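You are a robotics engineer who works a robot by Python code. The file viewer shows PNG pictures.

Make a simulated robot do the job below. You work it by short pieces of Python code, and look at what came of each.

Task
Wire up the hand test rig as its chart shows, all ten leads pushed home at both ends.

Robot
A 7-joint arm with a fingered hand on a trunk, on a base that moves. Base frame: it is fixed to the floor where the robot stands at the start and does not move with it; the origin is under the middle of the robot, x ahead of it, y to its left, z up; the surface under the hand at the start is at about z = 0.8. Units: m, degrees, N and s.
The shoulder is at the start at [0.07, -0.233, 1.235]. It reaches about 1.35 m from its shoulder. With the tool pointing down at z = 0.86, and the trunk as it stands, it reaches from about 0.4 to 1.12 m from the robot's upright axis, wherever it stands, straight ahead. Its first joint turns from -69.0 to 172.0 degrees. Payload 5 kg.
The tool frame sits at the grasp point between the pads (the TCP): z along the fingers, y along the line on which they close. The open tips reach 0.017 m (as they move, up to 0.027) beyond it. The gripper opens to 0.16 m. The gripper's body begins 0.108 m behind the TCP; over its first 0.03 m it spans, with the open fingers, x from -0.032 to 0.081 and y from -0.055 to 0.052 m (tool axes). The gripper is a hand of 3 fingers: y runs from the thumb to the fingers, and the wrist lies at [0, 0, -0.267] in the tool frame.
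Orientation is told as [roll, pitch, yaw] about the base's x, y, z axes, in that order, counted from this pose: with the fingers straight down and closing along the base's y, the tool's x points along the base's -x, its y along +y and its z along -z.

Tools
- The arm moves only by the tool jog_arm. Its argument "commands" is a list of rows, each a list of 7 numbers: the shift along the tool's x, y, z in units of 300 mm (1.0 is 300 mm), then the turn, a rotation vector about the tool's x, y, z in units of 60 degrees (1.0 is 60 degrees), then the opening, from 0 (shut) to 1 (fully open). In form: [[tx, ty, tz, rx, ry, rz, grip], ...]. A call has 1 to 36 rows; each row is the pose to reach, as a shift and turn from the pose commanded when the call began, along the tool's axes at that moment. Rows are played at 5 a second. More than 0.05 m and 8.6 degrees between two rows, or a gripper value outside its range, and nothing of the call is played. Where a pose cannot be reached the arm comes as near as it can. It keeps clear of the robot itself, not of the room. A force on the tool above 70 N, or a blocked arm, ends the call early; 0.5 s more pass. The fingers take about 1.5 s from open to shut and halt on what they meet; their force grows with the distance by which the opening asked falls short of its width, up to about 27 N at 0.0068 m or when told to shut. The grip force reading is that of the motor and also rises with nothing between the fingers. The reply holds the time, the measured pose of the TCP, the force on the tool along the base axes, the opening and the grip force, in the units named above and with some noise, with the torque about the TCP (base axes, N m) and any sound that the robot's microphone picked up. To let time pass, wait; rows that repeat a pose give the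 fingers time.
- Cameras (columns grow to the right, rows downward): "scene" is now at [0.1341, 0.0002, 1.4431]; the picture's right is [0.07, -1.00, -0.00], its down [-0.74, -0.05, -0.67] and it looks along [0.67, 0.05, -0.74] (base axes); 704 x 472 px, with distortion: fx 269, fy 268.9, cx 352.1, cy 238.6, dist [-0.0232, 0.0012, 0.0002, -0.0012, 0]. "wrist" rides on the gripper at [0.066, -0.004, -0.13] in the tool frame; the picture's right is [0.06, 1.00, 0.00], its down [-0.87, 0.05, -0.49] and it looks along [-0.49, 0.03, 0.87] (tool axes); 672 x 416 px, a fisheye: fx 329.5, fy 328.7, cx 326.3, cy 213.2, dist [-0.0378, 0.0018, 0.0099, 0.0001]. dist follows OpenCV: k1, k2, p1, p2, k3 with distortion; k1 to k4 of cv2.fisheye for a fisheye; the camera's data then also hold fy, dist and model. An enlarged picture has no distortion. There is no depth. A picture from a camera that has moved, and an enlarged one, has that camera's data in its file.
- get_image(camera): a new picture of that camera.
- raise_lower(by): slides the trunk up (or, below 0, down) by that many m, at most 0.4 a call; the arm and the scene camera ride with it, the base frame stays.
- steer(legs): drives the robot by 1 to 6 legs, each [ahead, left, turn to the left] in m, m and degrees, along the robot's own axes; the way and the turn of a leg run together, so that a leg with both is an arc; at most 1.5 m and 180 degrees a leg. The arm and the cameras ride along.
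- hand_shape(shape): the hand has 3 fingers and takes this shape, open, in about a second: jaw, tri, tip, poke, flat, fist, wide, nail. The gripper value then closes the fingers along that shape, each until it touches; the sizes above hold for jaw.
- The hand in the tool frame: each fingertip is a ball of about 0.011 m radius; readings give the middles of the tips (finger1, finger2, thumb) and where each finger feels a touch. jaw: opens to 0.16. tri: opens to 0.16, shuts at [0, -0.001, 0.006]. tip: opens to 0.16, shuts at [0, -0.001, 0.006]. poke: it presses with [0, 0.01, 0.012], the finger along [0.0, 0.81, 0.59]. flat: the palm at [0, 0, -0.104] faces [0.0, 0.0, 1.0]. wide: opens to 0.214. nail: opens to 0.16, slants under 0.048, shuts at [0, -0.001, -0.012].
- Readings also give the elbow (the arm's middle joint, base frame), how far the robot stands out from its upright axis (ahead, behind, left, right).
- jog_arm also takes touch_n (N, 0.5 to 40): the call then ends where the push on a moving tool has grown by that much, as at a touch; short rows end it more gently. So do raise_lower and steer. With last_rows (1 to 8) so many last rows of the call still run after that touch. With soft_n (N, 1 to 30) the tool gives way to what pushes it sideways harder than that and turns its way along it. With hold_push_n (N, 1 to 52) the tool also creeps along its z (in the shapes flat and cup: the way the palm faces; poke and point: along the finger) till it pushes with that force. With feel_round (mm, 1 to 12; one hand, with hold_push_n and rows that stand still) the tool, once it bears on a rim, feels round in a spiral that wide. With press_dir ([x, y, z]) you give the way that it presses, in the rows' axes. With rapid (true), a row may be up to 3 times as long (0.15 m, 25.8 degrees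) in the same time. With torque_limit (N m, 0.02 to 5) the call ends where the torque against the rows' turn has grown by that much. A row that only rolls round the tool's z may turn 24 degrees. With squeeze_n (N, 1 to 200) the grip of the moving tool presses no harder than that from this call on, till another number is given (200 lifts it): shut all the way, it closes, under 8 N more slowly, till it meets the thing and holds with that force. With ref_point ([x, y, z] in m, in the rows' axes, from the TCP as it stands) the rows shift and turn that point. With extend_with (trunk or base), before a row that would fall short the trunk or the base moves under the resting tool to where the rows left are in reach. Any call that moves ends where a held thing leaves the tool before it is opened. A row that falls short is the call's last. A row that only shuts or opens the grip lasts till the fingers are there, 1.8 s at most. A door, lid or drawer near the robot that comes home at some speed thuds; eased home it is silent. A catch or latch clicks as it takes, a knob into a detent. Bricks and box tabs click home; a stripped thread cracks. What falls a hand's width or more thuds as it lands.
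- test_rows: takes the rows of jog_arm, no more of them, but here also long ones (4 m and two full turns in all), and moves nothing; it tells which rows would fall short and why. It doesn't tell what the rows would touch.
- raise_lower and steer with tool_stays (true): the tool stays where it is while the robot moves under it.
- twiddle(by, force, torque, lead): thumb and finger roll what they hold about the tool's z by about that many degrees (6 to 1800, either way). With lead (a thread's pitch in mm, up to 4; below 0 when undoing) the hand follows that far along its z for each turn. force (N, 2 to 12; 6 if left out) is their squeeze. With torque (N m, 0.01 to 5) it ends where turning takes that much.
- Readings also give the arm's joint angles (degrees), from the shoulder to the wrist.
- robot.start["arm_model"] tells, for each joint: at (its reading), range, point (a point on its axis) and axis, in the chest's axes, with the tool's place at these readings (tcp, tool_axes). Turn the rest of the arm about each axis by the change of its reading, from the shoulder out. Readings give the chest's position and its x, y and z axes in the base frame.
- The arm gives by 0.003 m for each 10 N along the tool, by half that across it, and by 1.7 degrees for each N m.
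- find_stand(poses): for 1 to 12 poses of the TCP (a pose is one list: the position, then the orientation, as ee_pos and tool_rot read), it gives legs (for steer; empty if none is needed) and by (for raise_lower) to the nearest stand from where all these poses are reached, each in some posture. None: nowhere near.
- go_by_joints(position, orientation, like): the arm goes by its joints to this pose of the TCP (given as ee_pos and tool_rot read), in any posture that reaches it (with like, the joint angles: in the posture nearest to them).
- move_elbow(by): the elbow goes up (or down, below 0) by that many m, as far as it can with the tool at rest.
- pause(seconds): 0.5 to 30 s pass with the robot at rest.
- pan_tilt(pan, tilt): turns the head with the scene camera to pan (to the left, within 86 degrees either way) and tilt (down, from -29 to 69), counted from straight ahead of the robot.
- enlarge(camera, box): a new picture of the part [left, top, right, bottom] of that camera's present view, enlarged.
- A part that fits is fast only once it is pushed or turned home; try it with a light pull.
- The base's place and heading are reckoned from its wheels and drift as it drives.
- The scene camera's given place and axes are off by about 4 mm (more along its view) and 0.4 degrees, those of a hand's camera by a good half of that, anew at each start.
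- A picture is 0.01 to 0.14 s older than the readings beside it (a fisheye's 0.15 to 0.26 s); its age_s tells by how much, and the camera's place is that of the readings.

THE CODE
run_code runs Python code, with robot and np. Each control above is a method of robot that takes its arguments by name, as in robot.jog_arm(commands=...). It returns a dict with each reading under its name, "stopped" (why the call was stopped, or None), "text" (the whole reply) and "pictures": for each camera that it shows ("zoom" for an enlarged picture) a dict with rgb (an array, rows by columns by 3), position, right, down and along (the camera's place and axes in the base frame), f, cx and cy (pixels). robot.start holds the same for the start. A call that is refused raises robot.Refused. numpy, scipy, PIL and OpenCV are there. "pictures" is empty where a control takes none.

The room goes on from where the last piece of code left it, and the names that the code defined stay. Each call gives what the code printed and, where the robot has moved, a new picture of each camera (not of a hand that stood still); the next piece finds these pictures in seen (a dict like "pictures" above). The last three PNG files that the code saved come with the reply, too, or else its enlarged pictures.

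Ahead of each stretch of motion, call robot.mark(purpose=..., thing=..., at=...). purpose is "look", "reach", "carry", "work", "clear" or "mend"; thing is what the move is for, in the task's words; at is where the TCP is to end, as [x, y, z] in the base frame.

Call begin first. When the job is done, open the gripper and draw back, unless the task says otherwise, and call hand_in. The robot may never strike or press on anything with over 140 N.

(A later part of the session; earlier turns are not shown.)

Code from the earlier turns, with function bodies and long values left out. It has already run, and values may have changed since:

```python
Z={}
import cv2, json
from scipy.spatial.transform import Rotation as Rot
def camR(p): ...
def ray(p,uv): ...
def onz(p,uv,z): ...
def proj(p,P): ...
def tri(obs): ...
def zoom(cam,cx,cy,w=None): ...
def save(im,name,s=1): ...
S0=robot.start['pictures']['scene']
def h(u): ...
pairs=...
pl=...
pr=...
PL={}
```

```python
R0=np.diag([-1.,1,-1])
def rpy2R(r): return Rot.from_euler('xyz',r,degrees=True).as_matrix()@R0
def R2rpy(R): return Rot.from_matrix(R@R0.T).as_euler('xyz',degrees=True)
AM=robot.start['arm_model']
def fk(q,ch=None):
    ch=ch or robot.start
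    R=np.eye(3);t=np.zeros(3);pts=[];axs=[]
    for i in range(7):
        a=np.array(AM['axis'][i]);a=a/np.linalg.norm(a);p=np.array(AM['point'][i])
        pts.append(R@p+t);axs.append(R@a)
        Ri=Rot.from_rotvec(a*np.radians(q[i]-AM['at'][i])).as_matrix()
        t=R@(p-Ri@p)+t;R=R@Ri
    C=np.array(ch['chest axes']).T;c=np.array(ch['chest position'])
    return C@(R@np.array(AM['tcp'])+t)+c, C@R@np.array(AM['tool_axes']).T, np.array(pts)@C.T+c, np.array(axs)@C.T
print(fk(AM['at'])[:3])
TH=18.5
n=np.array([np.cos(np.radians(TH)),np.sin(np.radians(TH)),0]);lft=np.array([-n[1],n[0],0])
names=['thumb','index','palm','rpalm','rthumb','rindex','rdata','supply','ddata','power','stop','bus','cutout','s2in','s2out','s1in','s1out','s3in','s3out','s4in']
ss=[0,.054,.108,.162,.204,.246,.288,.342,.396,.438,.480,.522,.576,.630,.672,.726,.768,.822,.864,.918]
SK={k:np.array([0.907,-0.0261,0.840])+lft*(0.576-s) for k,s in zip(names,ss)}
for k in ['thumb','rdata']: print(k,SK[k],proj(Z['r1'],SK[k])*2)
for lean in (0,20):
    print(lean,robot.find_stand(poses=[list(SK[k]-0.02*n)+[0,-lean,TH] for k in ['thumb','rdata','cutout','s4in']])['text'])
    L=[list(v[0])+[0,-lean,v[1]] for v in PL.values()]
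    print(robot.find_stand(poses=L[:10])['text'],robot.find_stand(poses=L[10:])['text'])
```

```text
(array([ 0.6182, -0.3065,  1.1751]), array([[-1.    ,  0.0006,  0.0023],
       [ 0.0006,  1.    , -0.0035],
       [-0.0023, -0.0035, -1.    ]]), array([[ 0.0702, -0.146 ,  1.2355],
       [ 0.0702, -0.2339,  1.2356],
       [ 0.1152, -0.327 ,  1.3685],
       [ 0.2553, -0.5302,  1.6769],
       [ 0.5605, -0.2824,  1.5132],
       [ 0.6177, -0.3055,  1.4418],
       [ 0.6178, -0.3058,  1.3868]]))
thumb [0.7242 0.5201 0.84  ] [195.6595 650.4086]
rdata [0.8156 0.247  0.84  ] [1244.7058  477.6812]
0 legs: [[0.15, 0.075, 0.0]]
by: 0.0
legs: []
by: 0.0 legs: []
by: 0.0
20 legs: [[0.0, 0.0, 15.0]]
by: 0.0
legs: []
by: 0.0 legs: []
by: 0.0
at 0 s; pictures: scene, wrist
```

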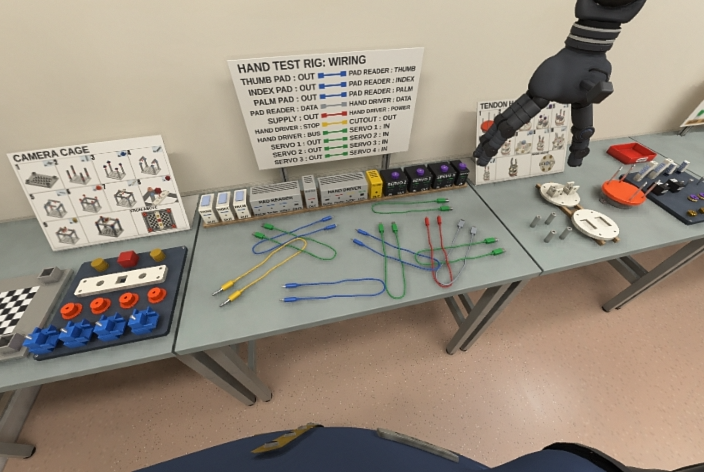

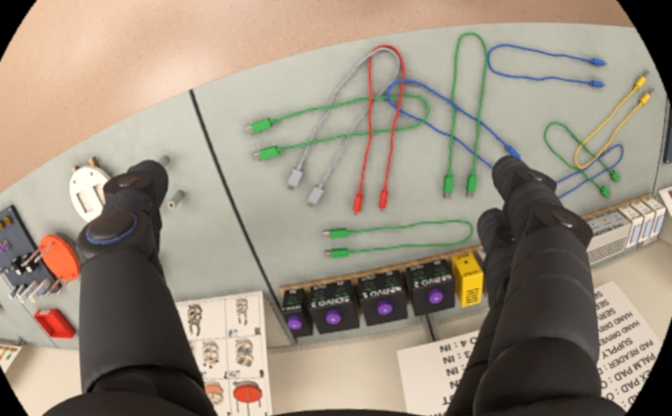

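```python
from scipy.optimize import least_squares
LIM=np.array(AM['range'])
def ik(P,R,q0,ch,w=0.002):
    q0=np.array(q0,float)
    def f(q):
        p,Rq,_,_=fk(q,ch)
        return np.r_[(p-P)*10,Rot.from_matrix(Rq@R.T).as_rotvec()*2,w*np.radians(q-q0)]
    s=least_squares(f,np.clip(q0,LIM[:,0]+.1,LIM[:,1]-.1),bounds=(LIM[:,0],LIM[:,1]),xtol=1e-4,ftol=1e-6,max_nfev=60)
    return s.x,np.linalg.norm(s.fun[:3])/10,np.degrees(np.linalg.norm(s.fun[3:6])/2)
def chest(x,y,hd,z=1.235):
    C=Rot.from_euler('z',hd,degrees=True).as_matrix()
    return {'chest position':[x,y,z],'chest axes':C.T}
ch=chest(*(0.05*n+0.0*lft)[:2],18.5)
for lean in (0,20):
    for k in ['thumb','rdata','cutout','s4in']:
        q,e,a=ik(SK[k]-0.015*n,rpy2R([0,-lean,TH]),AM['at'],ch);print(lean,k,q.round(0),round(e,4),round(a,1))
    for k in ['B1b','Yb','G1a','B2a','G3a','G4b','Gyb']:
        q,e,a=ik(PL[k][0],rpy2R([0,-lean,PL[k][1]]),AM['at'],ch);print(lean,k,q.round(0),round(e,4),round(a,1))
# chart position
c1=tri([(Z['r3'],h((497,137))),(Z['w2'],h((650,1005)))]);print(c1, c1[0]@n, SK['cutout']@n)
Z['hand']=zoom('scene',545,110,170);save(Z['hand'],'hand.png',2)
```

```text
0 thumb [-66. 147.  54. 118. -20.   1.  84.] 0.2282 41.2
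0 rdata [-66. 147.  51. 111. -39.   7.  76.] 0.0618 20.3
0 cutout [-60. 147.  34. 100. -48.  18.  61.] 0.0 0.0
0 s4in [-54. 139.   7.  83. -35.  32.  38.] 0.0 0.0
0 B1b [-66. 147.  49. 139. -36.  -6.  17.] 0.0695 21.1
0 Yb [-66. 147.  51. 135. -25.  -4. -27.] 0.1504 32.9
0 G1a [-66. 147.  49. 116. -28.   2.  22.] 0.115 28.4
0 B2a [-66. 147.  46. 111. -44.   7. 158.] 0.0301 10.9
0 G3a [-57. 130.  25.  97. -50.  16. 140.] 0.0 0.0
0 G4b [-20. 115. -14. 123. -49.   3. 124.] 0.0 0.0
0 Gyb [-38. 121.   5. 115. -47.   8.  80.] 0.0 0.0
20 thumb [-66. 147.  53. 120. -19.  -9.  74.] 0.2259 38.2
20 rdata [-66. 147.  49. 117. -36. -11.  74.] 0.0531 16.6
20 cutout [-54. 146.  25. 113. -33.  -6.  67.] 0.0 0.0
20 s4in [-45. 127.   6.  96. -26.   9.  37.] 0.0 0.0
20 B1b [-66. 147.  42. 140. -22. -13.  10.] 0.046 9.8
20 Yb [-66. 147.  47. 133. -17.   1. -26.] 0.1391 21.1
20 G1a [-66. 147.  44. 118. -18.  -3.  19.] 0.0978 15.8
20 B2a [-66. 147.  49. 115. -53.  -1. 159.] 0.056 23.1
20 G3a [-59. 143.  23.  99. -58.   8. 149.] 0.0 0.0
20 G4b [-37. 124.   0. 130. -57. -15. 141.] 0.0 0.0
20 Gyb [-35. 120.   1. 126. -45. -20.  86.] 0.0 0.0
(array([ 1.0872, -0.14  ,  0.9052]), array([0.0028, 0.0028])) 0.9866235446056543 0.85184790373985
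at 0 s; pictures: hand.png
```

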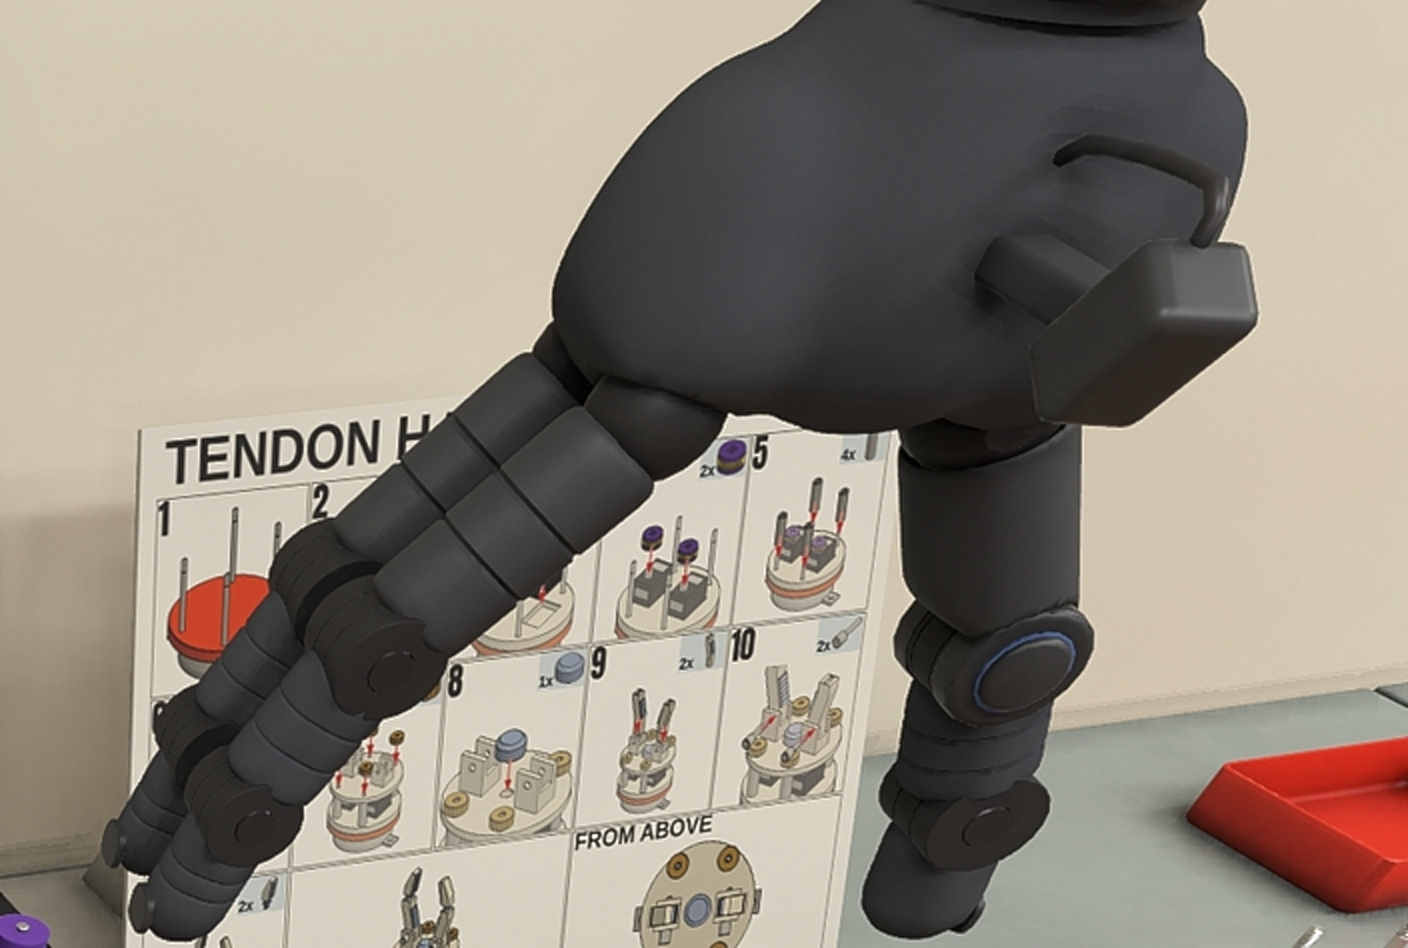

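```python
MID=LIM.mean(1);HR=(LIM[:,1]-LIM[:,0])/2
def ikc(P,R,q0,ch):
    def f(q):
        p,Rq,_,_=fk(q,ch)
        return np.r_[(p-P)*30,Rot.from_matrix(Rq@R.T).as_rotvec()*6,0.05*((q-MID)/HR)**3]
    s=least_squares(f,np.clip(q0,LIM[:,0]+.1,LIM[:,1]-.1),bounds=(LIM[:,0],LIM[:,1]),xtol=1e-4,ftol=1e-5,max_nfev=60)
    return s.x,np.linalg.norm(s.fun[:3])/30,np.degrees(np.linalg.norm(s.fun[3:6])/6)
qn=[60,80,-30,90,0,-40,40]
for (u,v) in ((0.05,0.0),(0.05,0.12)):
  ch=chest(*(u*n+v*lft)[:2],18.5);print(u,v)
  for lean in (0,20):
    for k,P,yw in [(k,SK[k]-0.015*n,TH) for k in ['thumb','rdata','s4in']]+[(k,PL[k][0],PL[k][1]) for k in ['B1b','Yb','B2a','G3a','G4b']]:
        q,e,a=ikc(P,rpy2R([0,-lean,yw]),qn,ch);print(lean,k,q.round(0),round(e,4),round(a,1),fk(q,ch)[2][3].round(2))
```

```text
0.05 0.0
0 thumb [ 103.  -10. -117.   72.  -65.   22.   83.] 0.0 0.0 [0.65 0.11 1.35]
0 rdata [ 106.   18. -120.   95.  -63.   14.   76.] 0.0 0.0 [ 0.73 -0.14  1.37]
0 s4in [ 106.   59. -123.   77.  -73.   13.   17.] 0.0 0.0 [ 0.62 -0.52  1.31]
0 B1b [ 106.   12. -118.  132.  -61.   -4.   37.] 0.0 0.0 [ 0.72 -0.09  1.38]
0 Yb [  14.    1.  -51.  126.   31. -115.  172.] 0.0315 22.3 [ 0.33 -0.12  0.7 ]
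0 B2a [ 102.   29. -117.  103.  -67.    6.  156.] 0.0 0.0 [ 0.73 -0.25  1.33]
0 G3a [ 103.   62. -119.   94.  -73.    5.  131.] 0.0 0.0 [ 0.61 -0.54  1.29]
0 G4b [-18. 112. -12. 123. -53.   2. 123.] 0.0 0.0 [ 0.44 -0.65  1.42]
20 thumb [ 103.   -7. -114.   85.  -66.   -5.   93.] 0.0 0.0 [0.66 0.09 1.35]
20 rdata [ 105.   22. -117.  108.  -63.  -13.   84.] 0.0 0.0 [ 0.73 -0.18  1.36]
20 s4in [ 88.  74. -95.  92. -64.  -6.  17.] 0.0 0.0 [ 0.53 -0.62  1.23]
20 B1b [  93.   30. -109.  138.  -57.  -20.   23.] 0.0 0.0 [ 0.74 -0.26  1.25]
20 Yb [  -2.  -18.  -29.  127.   10. -115.  172.] 0.0266 18.8 [0.14 0.   0.71]
20 B2a [  22.   11.  -27.  114.   -0. -115.   15.] 0.0296 20.3 [ 0.44 -0.19  0.74]
20 G3a [  17.   23.    6.  108.    0. -115.   -4.] 0.0188 12.4 [ 0.44 -0.33  0.76]
20 G4b [-37. 122.   2. 130. -59. -15. 140.] 0.0 0.0 [ 0.53 -0.56  1.46]
0.05 0.12
0 thumb [ 105.    2. -118.   84.  -63.   18.   82.] 0.0 0.0 [0.66 0.12 1.37]
0 rdata [ 107.   28. -121.   98.  -65.   12.   68.] 0.0 0.0 [ 0.69 -0.14  1.37]
0 s4in [ 104.   59. -124.   62.  -74.   17.    2.] 0.0 0.0 [ 0.59 -0.41  1.3 ]
0 B1b [ 106.   27. -121.  138.  -63.   -7.   28.] 0.0 0.0 [ 0.69 -0.12  1.36]
0 Yb [   5.    5.  -38.  135.   18. -115.  172.] 0.0313 22.0 [ 0.23 -0.07  0.68]
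0 B2a [ 103.   40. -119.  104.  -68.    5.  147.] 0.0 0.0 [ 0.67 -0.24  1.32]
0 G3a [ 103.   66. -119.   84.  -74.    7.  117.] 0.0 0.0 [ 0.55 -0.46  1.28]
0 G4b [ -9. 112. -25. 112. -51.   9. 109.] 0.0 0.0 [ 0.37 -0.55  1.42]
20 thumb [ 105.    4. -116.   97.  -64.   -8.   92.] 0.0 0.0 [0.67 0.1  1.36]
20 rdata [ 103.   35. -116.  111.  -64.  -15.   74.] 0.0 0.0 [ 0.68 -0.19  1.33]
20 s4in [ 86.  76. -93.  79. -64.  -1.   3.] 0.0 0.0 [ 0.48 -0.52  1.23]
20 B1b [  90.   49. -107.  142.  -59.  -17.    9.] 0.0 0.0 [ 0.65 -0.32  1.23]
20 Yb [  -7.  -18.  -17.  135.    0. -115.  167.] 0.0325 22.8 [0.06 0.1  0.71]
20 B2a [  19.   15.  -17.  116.    0. -115.    6.] 0.0257 17.7 [ 0.39 -0.13  0.73]
20 G3a [  21.   26.   12.   99.    0. -115.  -12.] 0.0111 6.8 [ 0.43 -0.24  0.78]
20 G4b [-23. 116. -13. 120. -57. -13. 123.] 0.0 0.0 [ 0.42 -0.51  1.44]
at 0 s; pictures: none, as the robot has not moved
```

```python
robot.mark(purpose='reach',thing='leads of the hand test rig',at=[0.70,0.02,1.17])
r=robot.steer(legs=[[0.033,0.107,18.5]]);print(r['text'])
r=robot.hand_shape(shape='nail');print(r['text']);LAST=r
```

```text
time_s: 2.0
ee_pos: [0.7027, 0.0035, 1.171]
tool_rot: [0.0, 0.0, 17.7]
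ft_force: [-0.4, 0.0, 0.4]
torque: [0.03, 0.0, -0.02]
finger_gap: 0.16
grasp_force: 0.1
shape: jaw
fingertips: [[0.0146, 0.0903, 0.0054], [-0.015, 0.0904, 0.0057], [0.0001, -0.092, 0.0054]]
joint angles: [-18.7, 146.4, 27.1, 120.7, -54.2, 40.7, 68.0]
elbow: [0.4195, -0.3177, 1.6771]
trunk travel left (down, up): [-0.625, 0.315]
robot x, y, heading: [0.0136, 0.112, 17.9]
stands out: [0.685, 0.28, 0.28, 0.632]
chest position: [0.0199, 0.107, 1.2346]
chest axes: [[0.9526, 0.3042, -0.003], [-0.3042, 0.9526, 0.004], [0.0041, -0.0029, 1.0]]
head pan, tilt: [4.3, 47.8]
time_s: 2.9
ee_pos: [0.7028, 0.0033, 1.171]
tool_rot: [0.0, 0.0, 17.7]
ft_force: [0.2, 0.2, 0.2]
torque: [-0.01, -0.01, -0.03]
finger_gap: 0.16
grasp_force: 0.1
shape: nail
fingertips: [[0.0146, 0.0903, 0.0054], [-0.015, 0.0904, 0.0057], [0.0001, -0.092, 0.0054]]
joint angles: [-18.8, 146.4, 27.1, 120.7, -54.2, 40.7, 68.1]
elbow: [0.4195, -0.3177, 1.6771]
trunk travel left (down, up): [-0.625, 0.315]
robot x, y, heading: [0.0135, 0.1117, 17.9]
stands out: [0.686, 0.28, 0.28, 0.632]
chest position: [0.02, 0.1065, 1.2346]
chest axes: [[0.9527, 0.304, -0.0031], [-0.304, 0.9527, 0.0041], [0.0042, -0.0029, 1.0]]
head pan, tilt: [4.3, 47.8]
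at 3 s; pictures: scene, wrist
```

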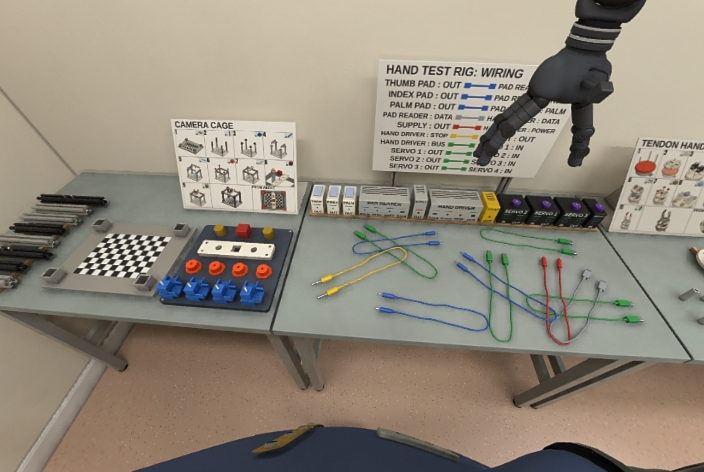

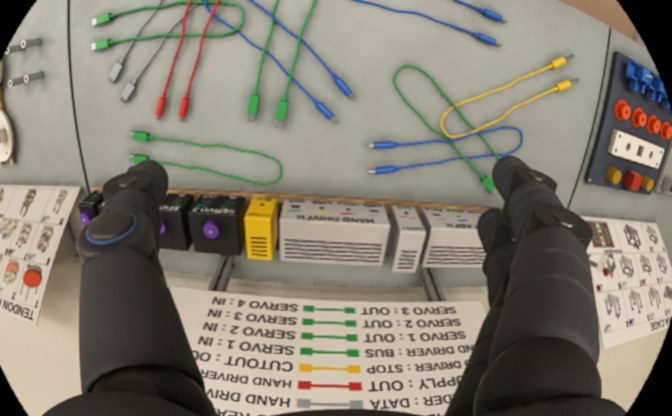

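```python
S1=seen['scene'];W1=seen['wrist'];ST1=LAST
Z['s1']=zoom('scene',362,205);Z['s2']=zoom('scene',455,210);Z['s3']=zoom('scene',555,220)
for k in ['s1','s2','s3']: save(Z[k],k+'.png',2)
```

```text
at 3 s; pictures: s1.png, s2.png, s3.png
```

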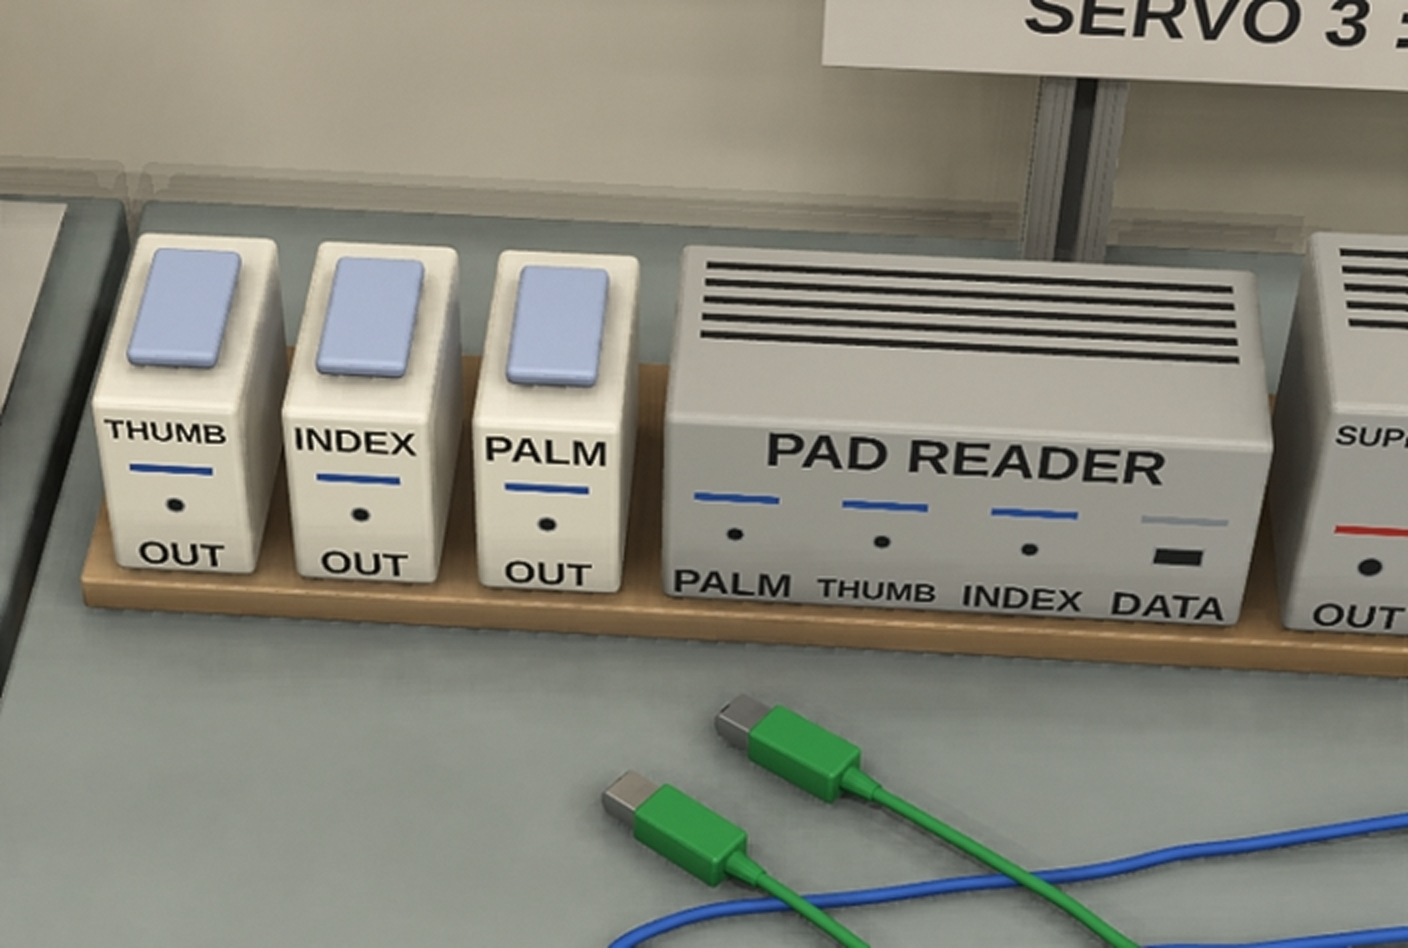

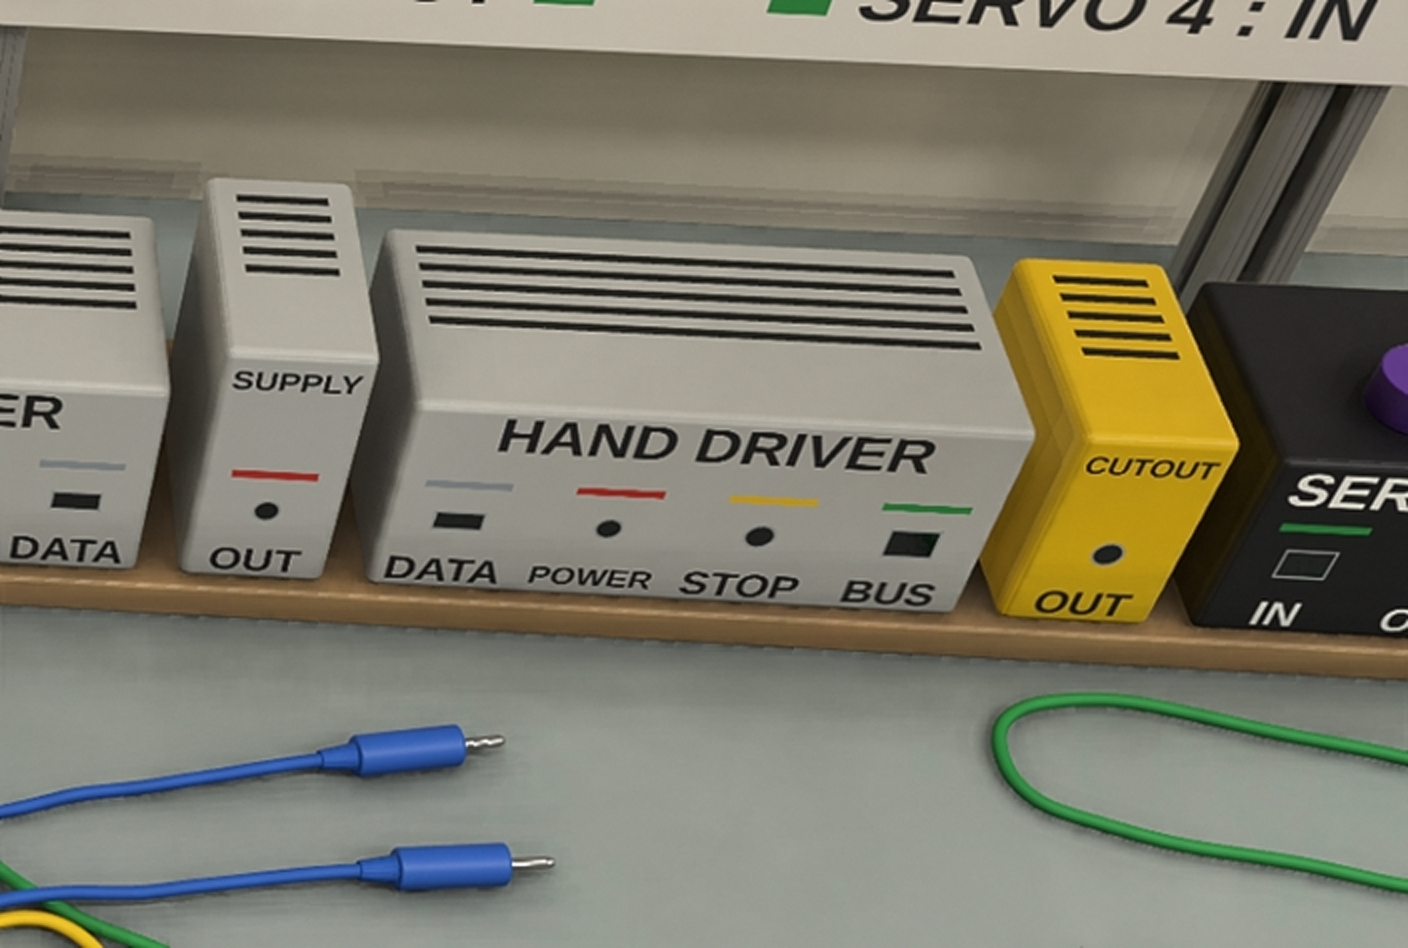

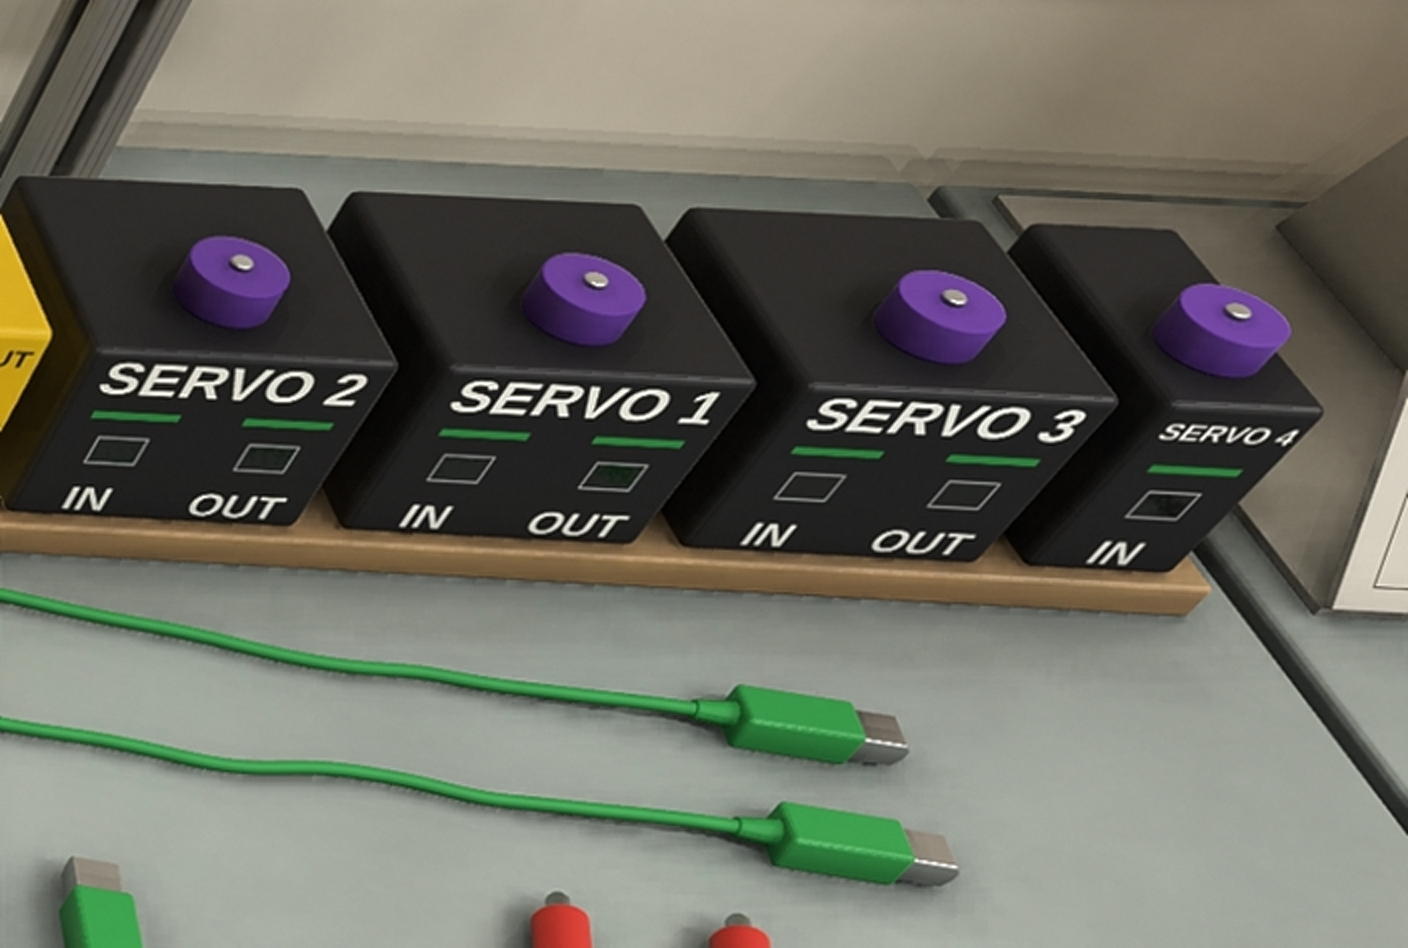

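```python
Z['w4']=zoom('wrist',285,225,190);Z['w5']=zoom('wrist',410,225,150);Z['w6']=zoom('wrist',280,105,130)
for k in ['w4','w5','w6']: save(Z[k],k+'.png',2)
```

```text
at 3 s; pictures: w4.png, w5.png, w6.png
```

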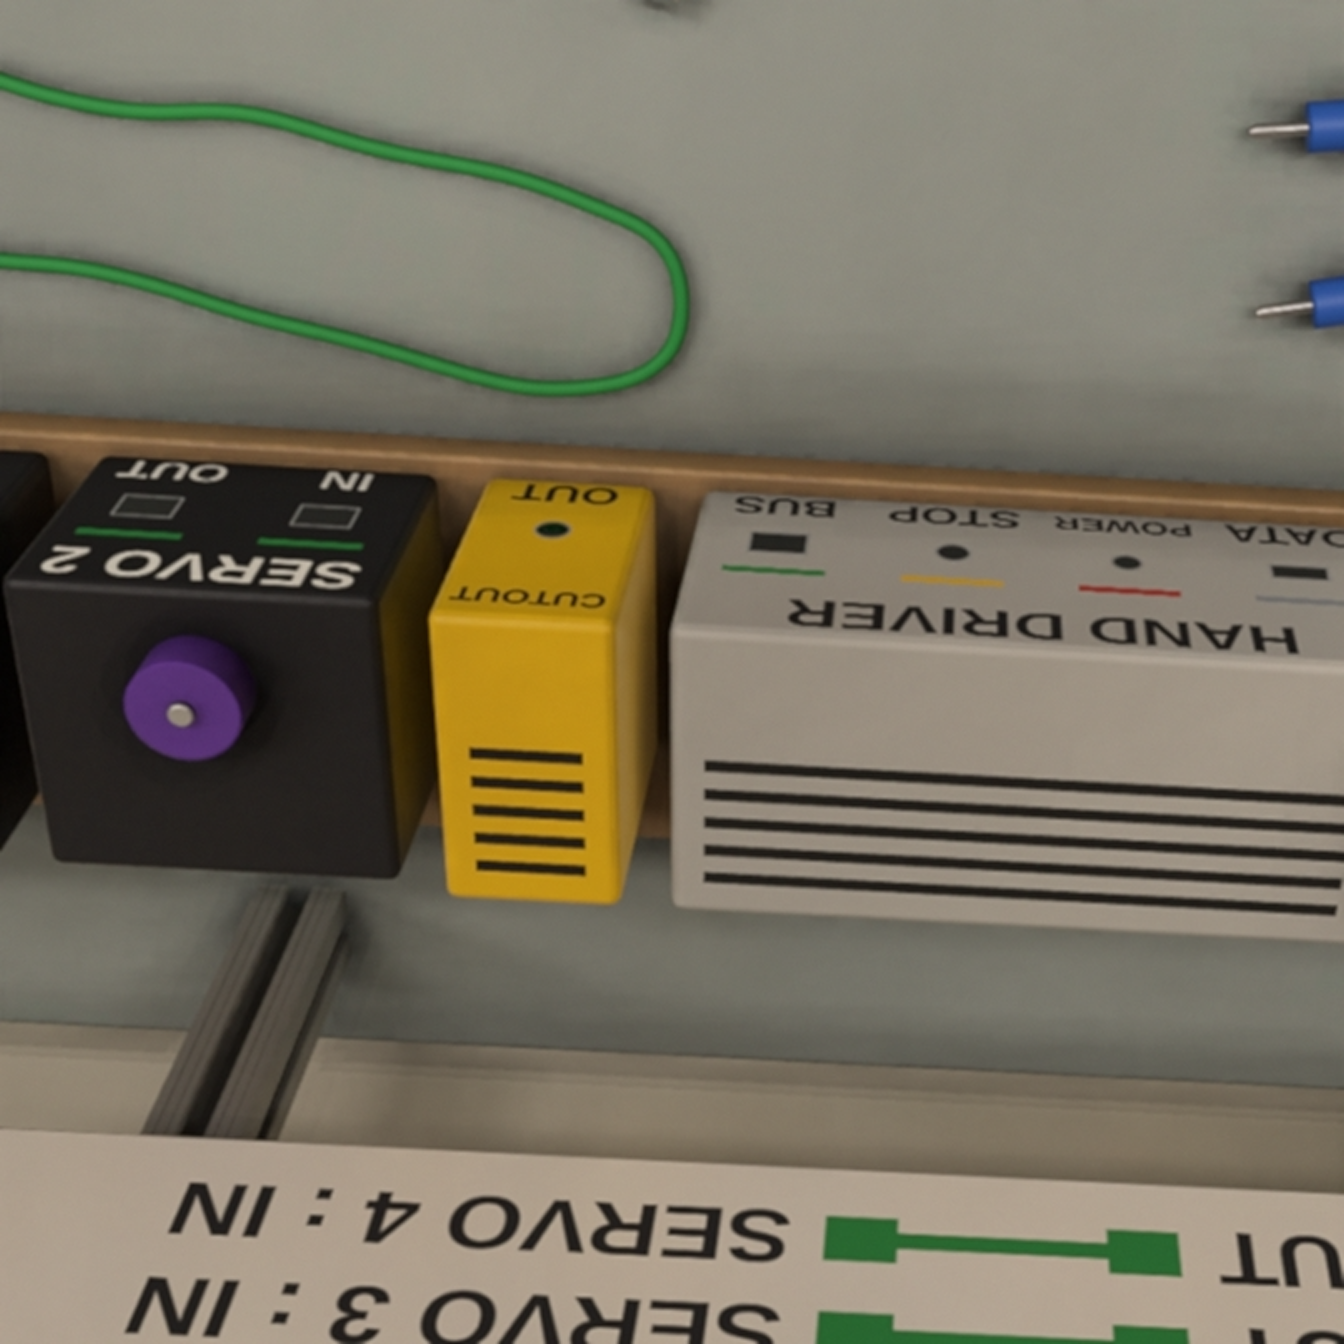

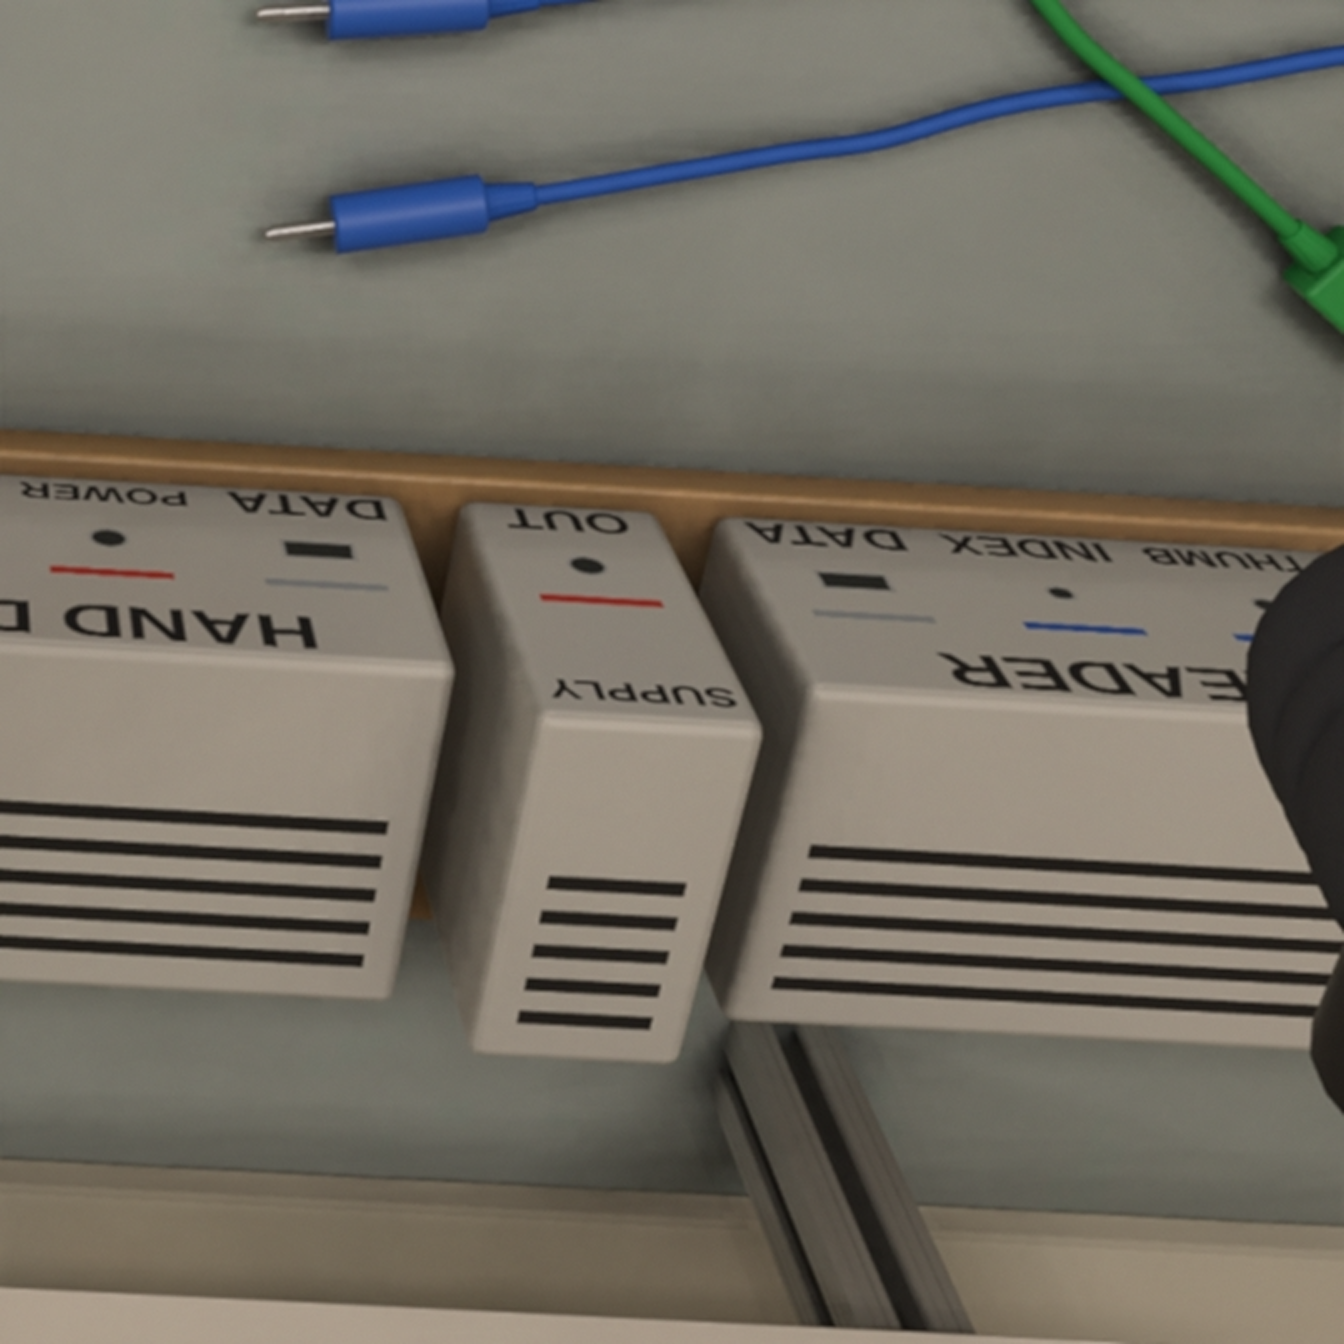

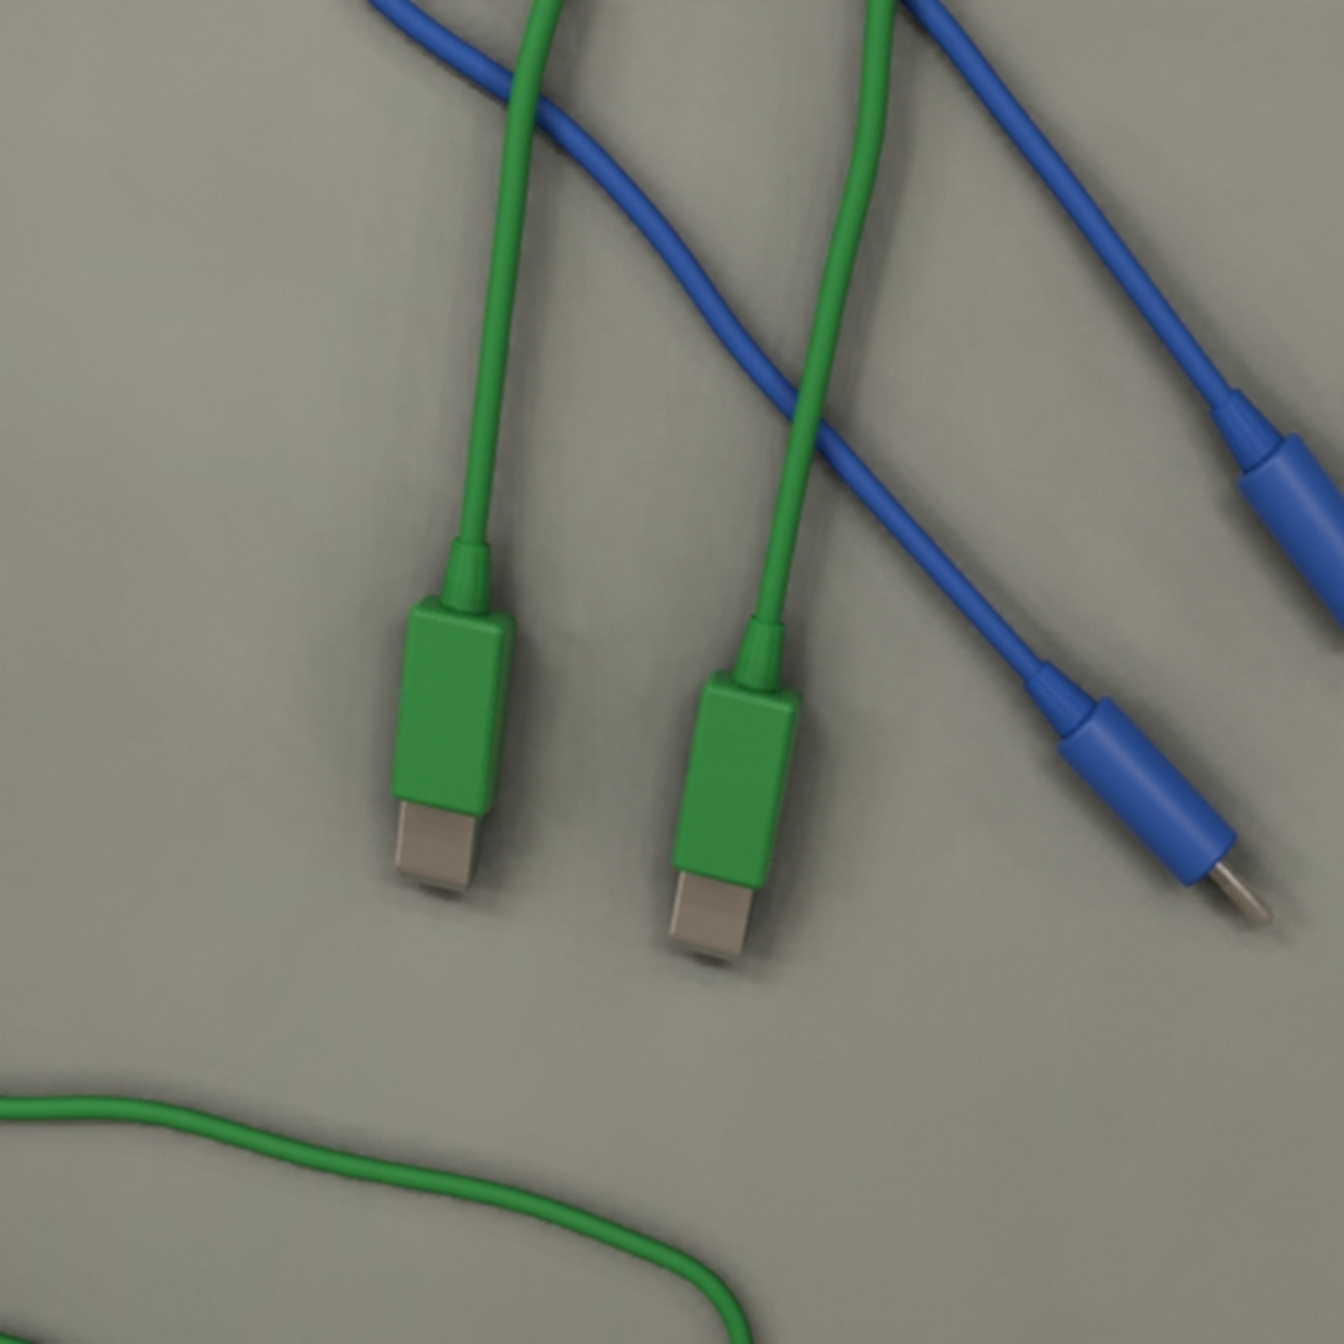

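```python
OBS=[] # (pic, cam, stand, name, uv)
def add(pic,cam,stand,d,half=True):
    for k,uv in d.items(): OBS.append((pic,cam,stand,k,h(uv) if half else np.array(uv,float)))
add(Z['r1'],'s',0,dict(thumb=(223,625),index=(424,595),palm=(622,565),rpalm=(816,536),rthumb=(964,513),rindex=(1111,491),rdata=(1256,470)))
add(Z['r2'],'s',0,dict(rindex=(43,643),rdata=(189,621),supply=(372,593),ddata=(553,566),power=(692,545),stop=(828,524),bus=(963,504),cutout=(1133,478),s2in=(1302,453),k2=(1358,260)))
add(Z['r3'],'s',0,{k:v[0] for k,v in pairs.items() if k!='boardcorner'})
add(Z['w2'],'w',0,{k:v[1] for k,v in pairs.items() if k!='boardcorner'})
add(Z['s1'],'s',1,dict(thumb=(175,505),index=(360,514),palm=(547,524),rpalm=(735,534),rthumb=(882,541),rindex=(1029,549),rdata=(1178,557),supply=(1370,567)))
add(Z['s2'],'s',1,dict(rdata=(76,500),supply=(266,511),ddata=(458,521),power=(608,528),stop=(759,536),bus=(911,544),cutout=(1107,554),s2in=(1305,565),b2a=(502,740),b2b=(552,862)))
add(Z['s3'],'s',1,dict(s2in=(116,451),s2out=(266,459),s1in=(461,468),s1out=(613,477),s3in=(810,487),s3out=(964,495),s4in=(1163,506),k2=(241,262),k1=(596,279),k3=(954,297),k4=(1238,311),gA=(695,709),gB=(737,825)))
add(Z['w4'],'w',1,dict(s2out=(147,506),s2in=(325,517),cutout=(552,529),bus=(778,542),stop=(953,552),power=(1126,562),ddata=(1300,572),k2=(180,715),b2a=(1258,311),b2b=(1251,131)))
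add(Z['w5'],'w',1,dict(power=(108,538),ddata=(318,550),supply=(587,565),rdata=(854,581),rindex=(1061,593),b2a=(267,233),b2b=(259,13)))
add(Z['r2'],'s',0,dict(b2a=(635,763),b2b=(689,863)))
SS=dict(zip(names,ss))
CAL={'s':np.zeros(6),'w':np.zeros(6)}
def fix(p,cam,e=None,stand=None):
    e=CAL[cam] if e is None else e
    R=camR(p); U,_,Vt=np.linalg.svd(R);R=U@Vt
    pos=np.array(p['position'])+R@e[:3];R=R@Rot.from_rotvec(e[3:]).as_matrix()
    if stand is not None:
        Q=Rot.from_rotvec([0,0,stand[2]]).as_matrix();pos=Q@pos+[stand[0],stand[1],0];R=Q@R
    q=dict(p);q.update(position=pos,right=R[:,0],down=R[:,1],along=R[:,2]);return q
def sock(k,g):
    t=g[3];return np.array(g[:3])+np.array([-np.sin(t),np.cos(t),0])*(0.576-SS[k])*g[4]
FREE={}
def bundle(verbose=True,fixscale=0.01):
    global RIG,n,lft,TH,SK
    fn=sorted({o[3] for o in OBS if o[3] not in SS})
    for k in fn:
        if k not in FREE: FREE[k]=tri([(o[0],o[4]) for o in OBS if o[3]==k])[0]
    pk={}
    for o in OBS: pk.setdefault(tuple(np.round(np.r_[o[0]['position'],o[0]['along']],3)),[]).append(o)
    keys=list(pk)
    x0=np.r_[0.907,-0.026,0.84,np.radians(18),1,np.zeros(15),np.array([FREE[k] for k in fn]).ravel(),np.zeros(6*len(keys))]
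    nf=20+3*len(fn)
    def f(x,det=False):
        res=[];D=[]
        for i,kk in enumerate(keys):
            cache={}
            for (p,cam,st,k,uv) in pk[kk]:
                if id(p) not in cache: cache[id(p)]=fix(p,cam,(x[5:11] if cam=='s' else x[11:17])+x[nf+6*i:nf+6*i+6],x[17:20] if st==0 else None)
                q=cache[id(p)]
                X=sock(k,x[:5]) if k in SS else x[20+3*fn.index(k):23+3*fn.index(k)]
                c=(X-q['position'])@camR(q)
                e=c[:2]/c[2]*q['f']+[q['cx'],q['cy']]-uv
                sg=0.5 if c[2]>0.35 else max(0.7,0.00015*q['f']/c[2])
                res+=list(e/sg);D.append((k,cam,e*c[2]/q['f']*1000))
        if det: return D
        pr=np.r_[(x[4]-1)/fixscale,x[5:8]/[.003,.003,.005],x[8:11]/.005,x[11:14]/[.002,.002,.003],x[14:17]/.003,x[17:20]/[.004,.004,.006],(x[nf:].reshape(-1,6)/[.0002,.0002,.0002,.0004,.0004,.0004]).ravel()]
        return np.r_[res,pr]
    s=least_squares(f,x0,x_scale='jac',loss='soft_l1',f_scale=2,max_nfev=25);x=s.x
    CAL['s']=x[5:11];CAL['w']=x[11:17];RIG=x[:5]
    for i,k in enumerate(fn): FREE[k]=x[20+3*i:23+3*i]
    TH=np.degrees(RIG[3]);n=np.array([np.cos(RIG[3]),np.sin(RIG[3]),0]);lft=np.array([-n[1],n[0],0]);SK={k:sock(k,RIG) for k in names}
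    sd=np.sqrt(np.diag(np.linalg.inv(s.jac.T@s.jac)))
    print('rig',RIG[:3],TH,RIG[4],'sd',sd[:5]);print('scene',CAL['s'],sd[5:11]);print('wrist',CAL['w'],sd[11:17]);print('stand',x[17:20])
    D=f(x,True);E=np.array([d[2] for d in D]);print('rms mm',np.sqrt((E**2).mean(0)),'worst',sorted([(round(np.linalg.norm(d[2]),2),d[0],d[1]) for d in D])[-4:])
    if verbose: print({k:FREE[k] for k in fn})
bundle()
```

```text
rig [ 0.9065 -0.029   0.8398] 17.42176640733249 0.9976271039785747 sd [0.0034 0.0022 0.004  0.0026 0.0061]
scene [ 0.0012 -0.0012 -0.007  -0.0013 -0.0001 -0.002 ] [0.0023 0.0023 0.0035 0.0019 0.0017 0.0019]
wrist [ 0.0005 -0.0003  0.0025  0.0012 -0.0034 -0.0004] [0.0018 0.0018 0.003  0.0022 0.0019 0.0022]
stand [-0.0006 -0.0003 -0.0008]
rms mm [0.1179 0.142 ] worst [(np.float64(0.35), 'rdata', 's'), (np.float64(0.35), 's1in', 's'), (np.float64(0.37), 's3out', 'w'), (np.float64(0.72), 'gA', 'w')]
{'b2a': array([0.8063, 0.114 , 0.8056]), 'b2b': array([0.7658, 0.0935, 0.8057]), 'gA': array([ 0.9131, -0.2448,  0.8072]), 'gB': array([ 0.8711, -0.2517,  0.8061]), 'k1': array([ 0.982 , -0.1843,  0.8896]), 'k2': array([ 0.9535, -0.0928,  0.8895]), 'k3': array([ 1.0108, -0.2757,  0.8895]), 'k4': array([ 1.0332, -0.3471,  0.8896]), 'red1': array([ 0.8239, -0.2045,  0.8077]), 'red2': array([ 0.8335, -0.2479,  0.8078])}
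at 3 s; pictures: none, as the robot has not moved
```

```python
def W(s,d,z):  # rig coords -> base: s along rig to the right from the thumb socket, d in front of the faces
    P=SK['thumb']-lft*s-n*d;return np.array([P[0],P[1],z])
def RC(P):
    P=np.array(P);return np.array([-(P-SK['thumb'])@lft,-(P-SK['thumb'])@n,P[2]])
def ortho(pics,s0,s1,d0,d1,z,res):
    s=np.arange(s0,s1,res);d=np.arange(d0,d1,res);Sg,Dg=np.meshgrid(s,d)
    P=SK['thumb']-Sg[...,None]*lft-Dg[...,None]*n;P[...,2]=z
    out=np.zeros(P.shape,np.uint8)
    for p in pics:
        c=(P-p['position'])@camR(p);u=(c[...,0]/c[...,2]*p['f']+p['cx']).astype(np.float32);v=(c[...,1]/c[...,2]*p['f']+p['cy']).astype(np.float32)
        H_,W_=p['rgb'].shape[:2];m=(u>=0)&(u<=W_-1)&(v>=0)&(v<=H_-1)&(c[...,2]>0)
        im=cv2.remap(np.ascontiguousarray(p['rgb']),u,v,cv2.INTER_CUBIC);out[m]=im[m]
    return out
def grid(im,s0,d0,res,step):
    im=im.copy();H_,W_=im.shape[:2]
    for s in np.arange(np.ceil(s0/step)*step,s0+W_*res,step):
        x=int(round((s-s0)/res));cv2.putText(im,'%g'%round(s*1000),(x-12,12),0,0.45,(255,255,255),1,cv2.LINE_AA)
        for d in np.arange(np.ceil(d0/step)*step,d0+H_*res,step):
            y=int(round((d-d0)/res));cv2.drawMarker(im,(x,y),(255,255,255),cv2.MARKER_CROSS,6,1)
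    for d in np.arange(np.ceil(d0/step)*step,d0+H_*res,step):
        y=int(round((d-d0)/res));cv2.putText(im,'%g'%round(d*1000),(0,y+4),0,0.45,(255,255,255),1,cv2.LINE_AA)
    return im
def tablemap(name='map.png',s0=-0.05,s1=1.0,d0=-0.06,d1=0.44,res=0.00075):
    global MAPP
    MAPP=[fix(zoom('scene',cx,cy,w),'s') for cx,cy,w in ((490,280,420),(375,280,200),(480,240,170),(580,250,170),(385,230,170),(480,300,170),(590,310,170))]
    im=grid(ortho(MAPP,s0,s1,d0,d1,0.805,res),s0,d0,res,0.05);save(im,name);return im
tablemap();
```

```text
at 3 s; pictures: map.png
```

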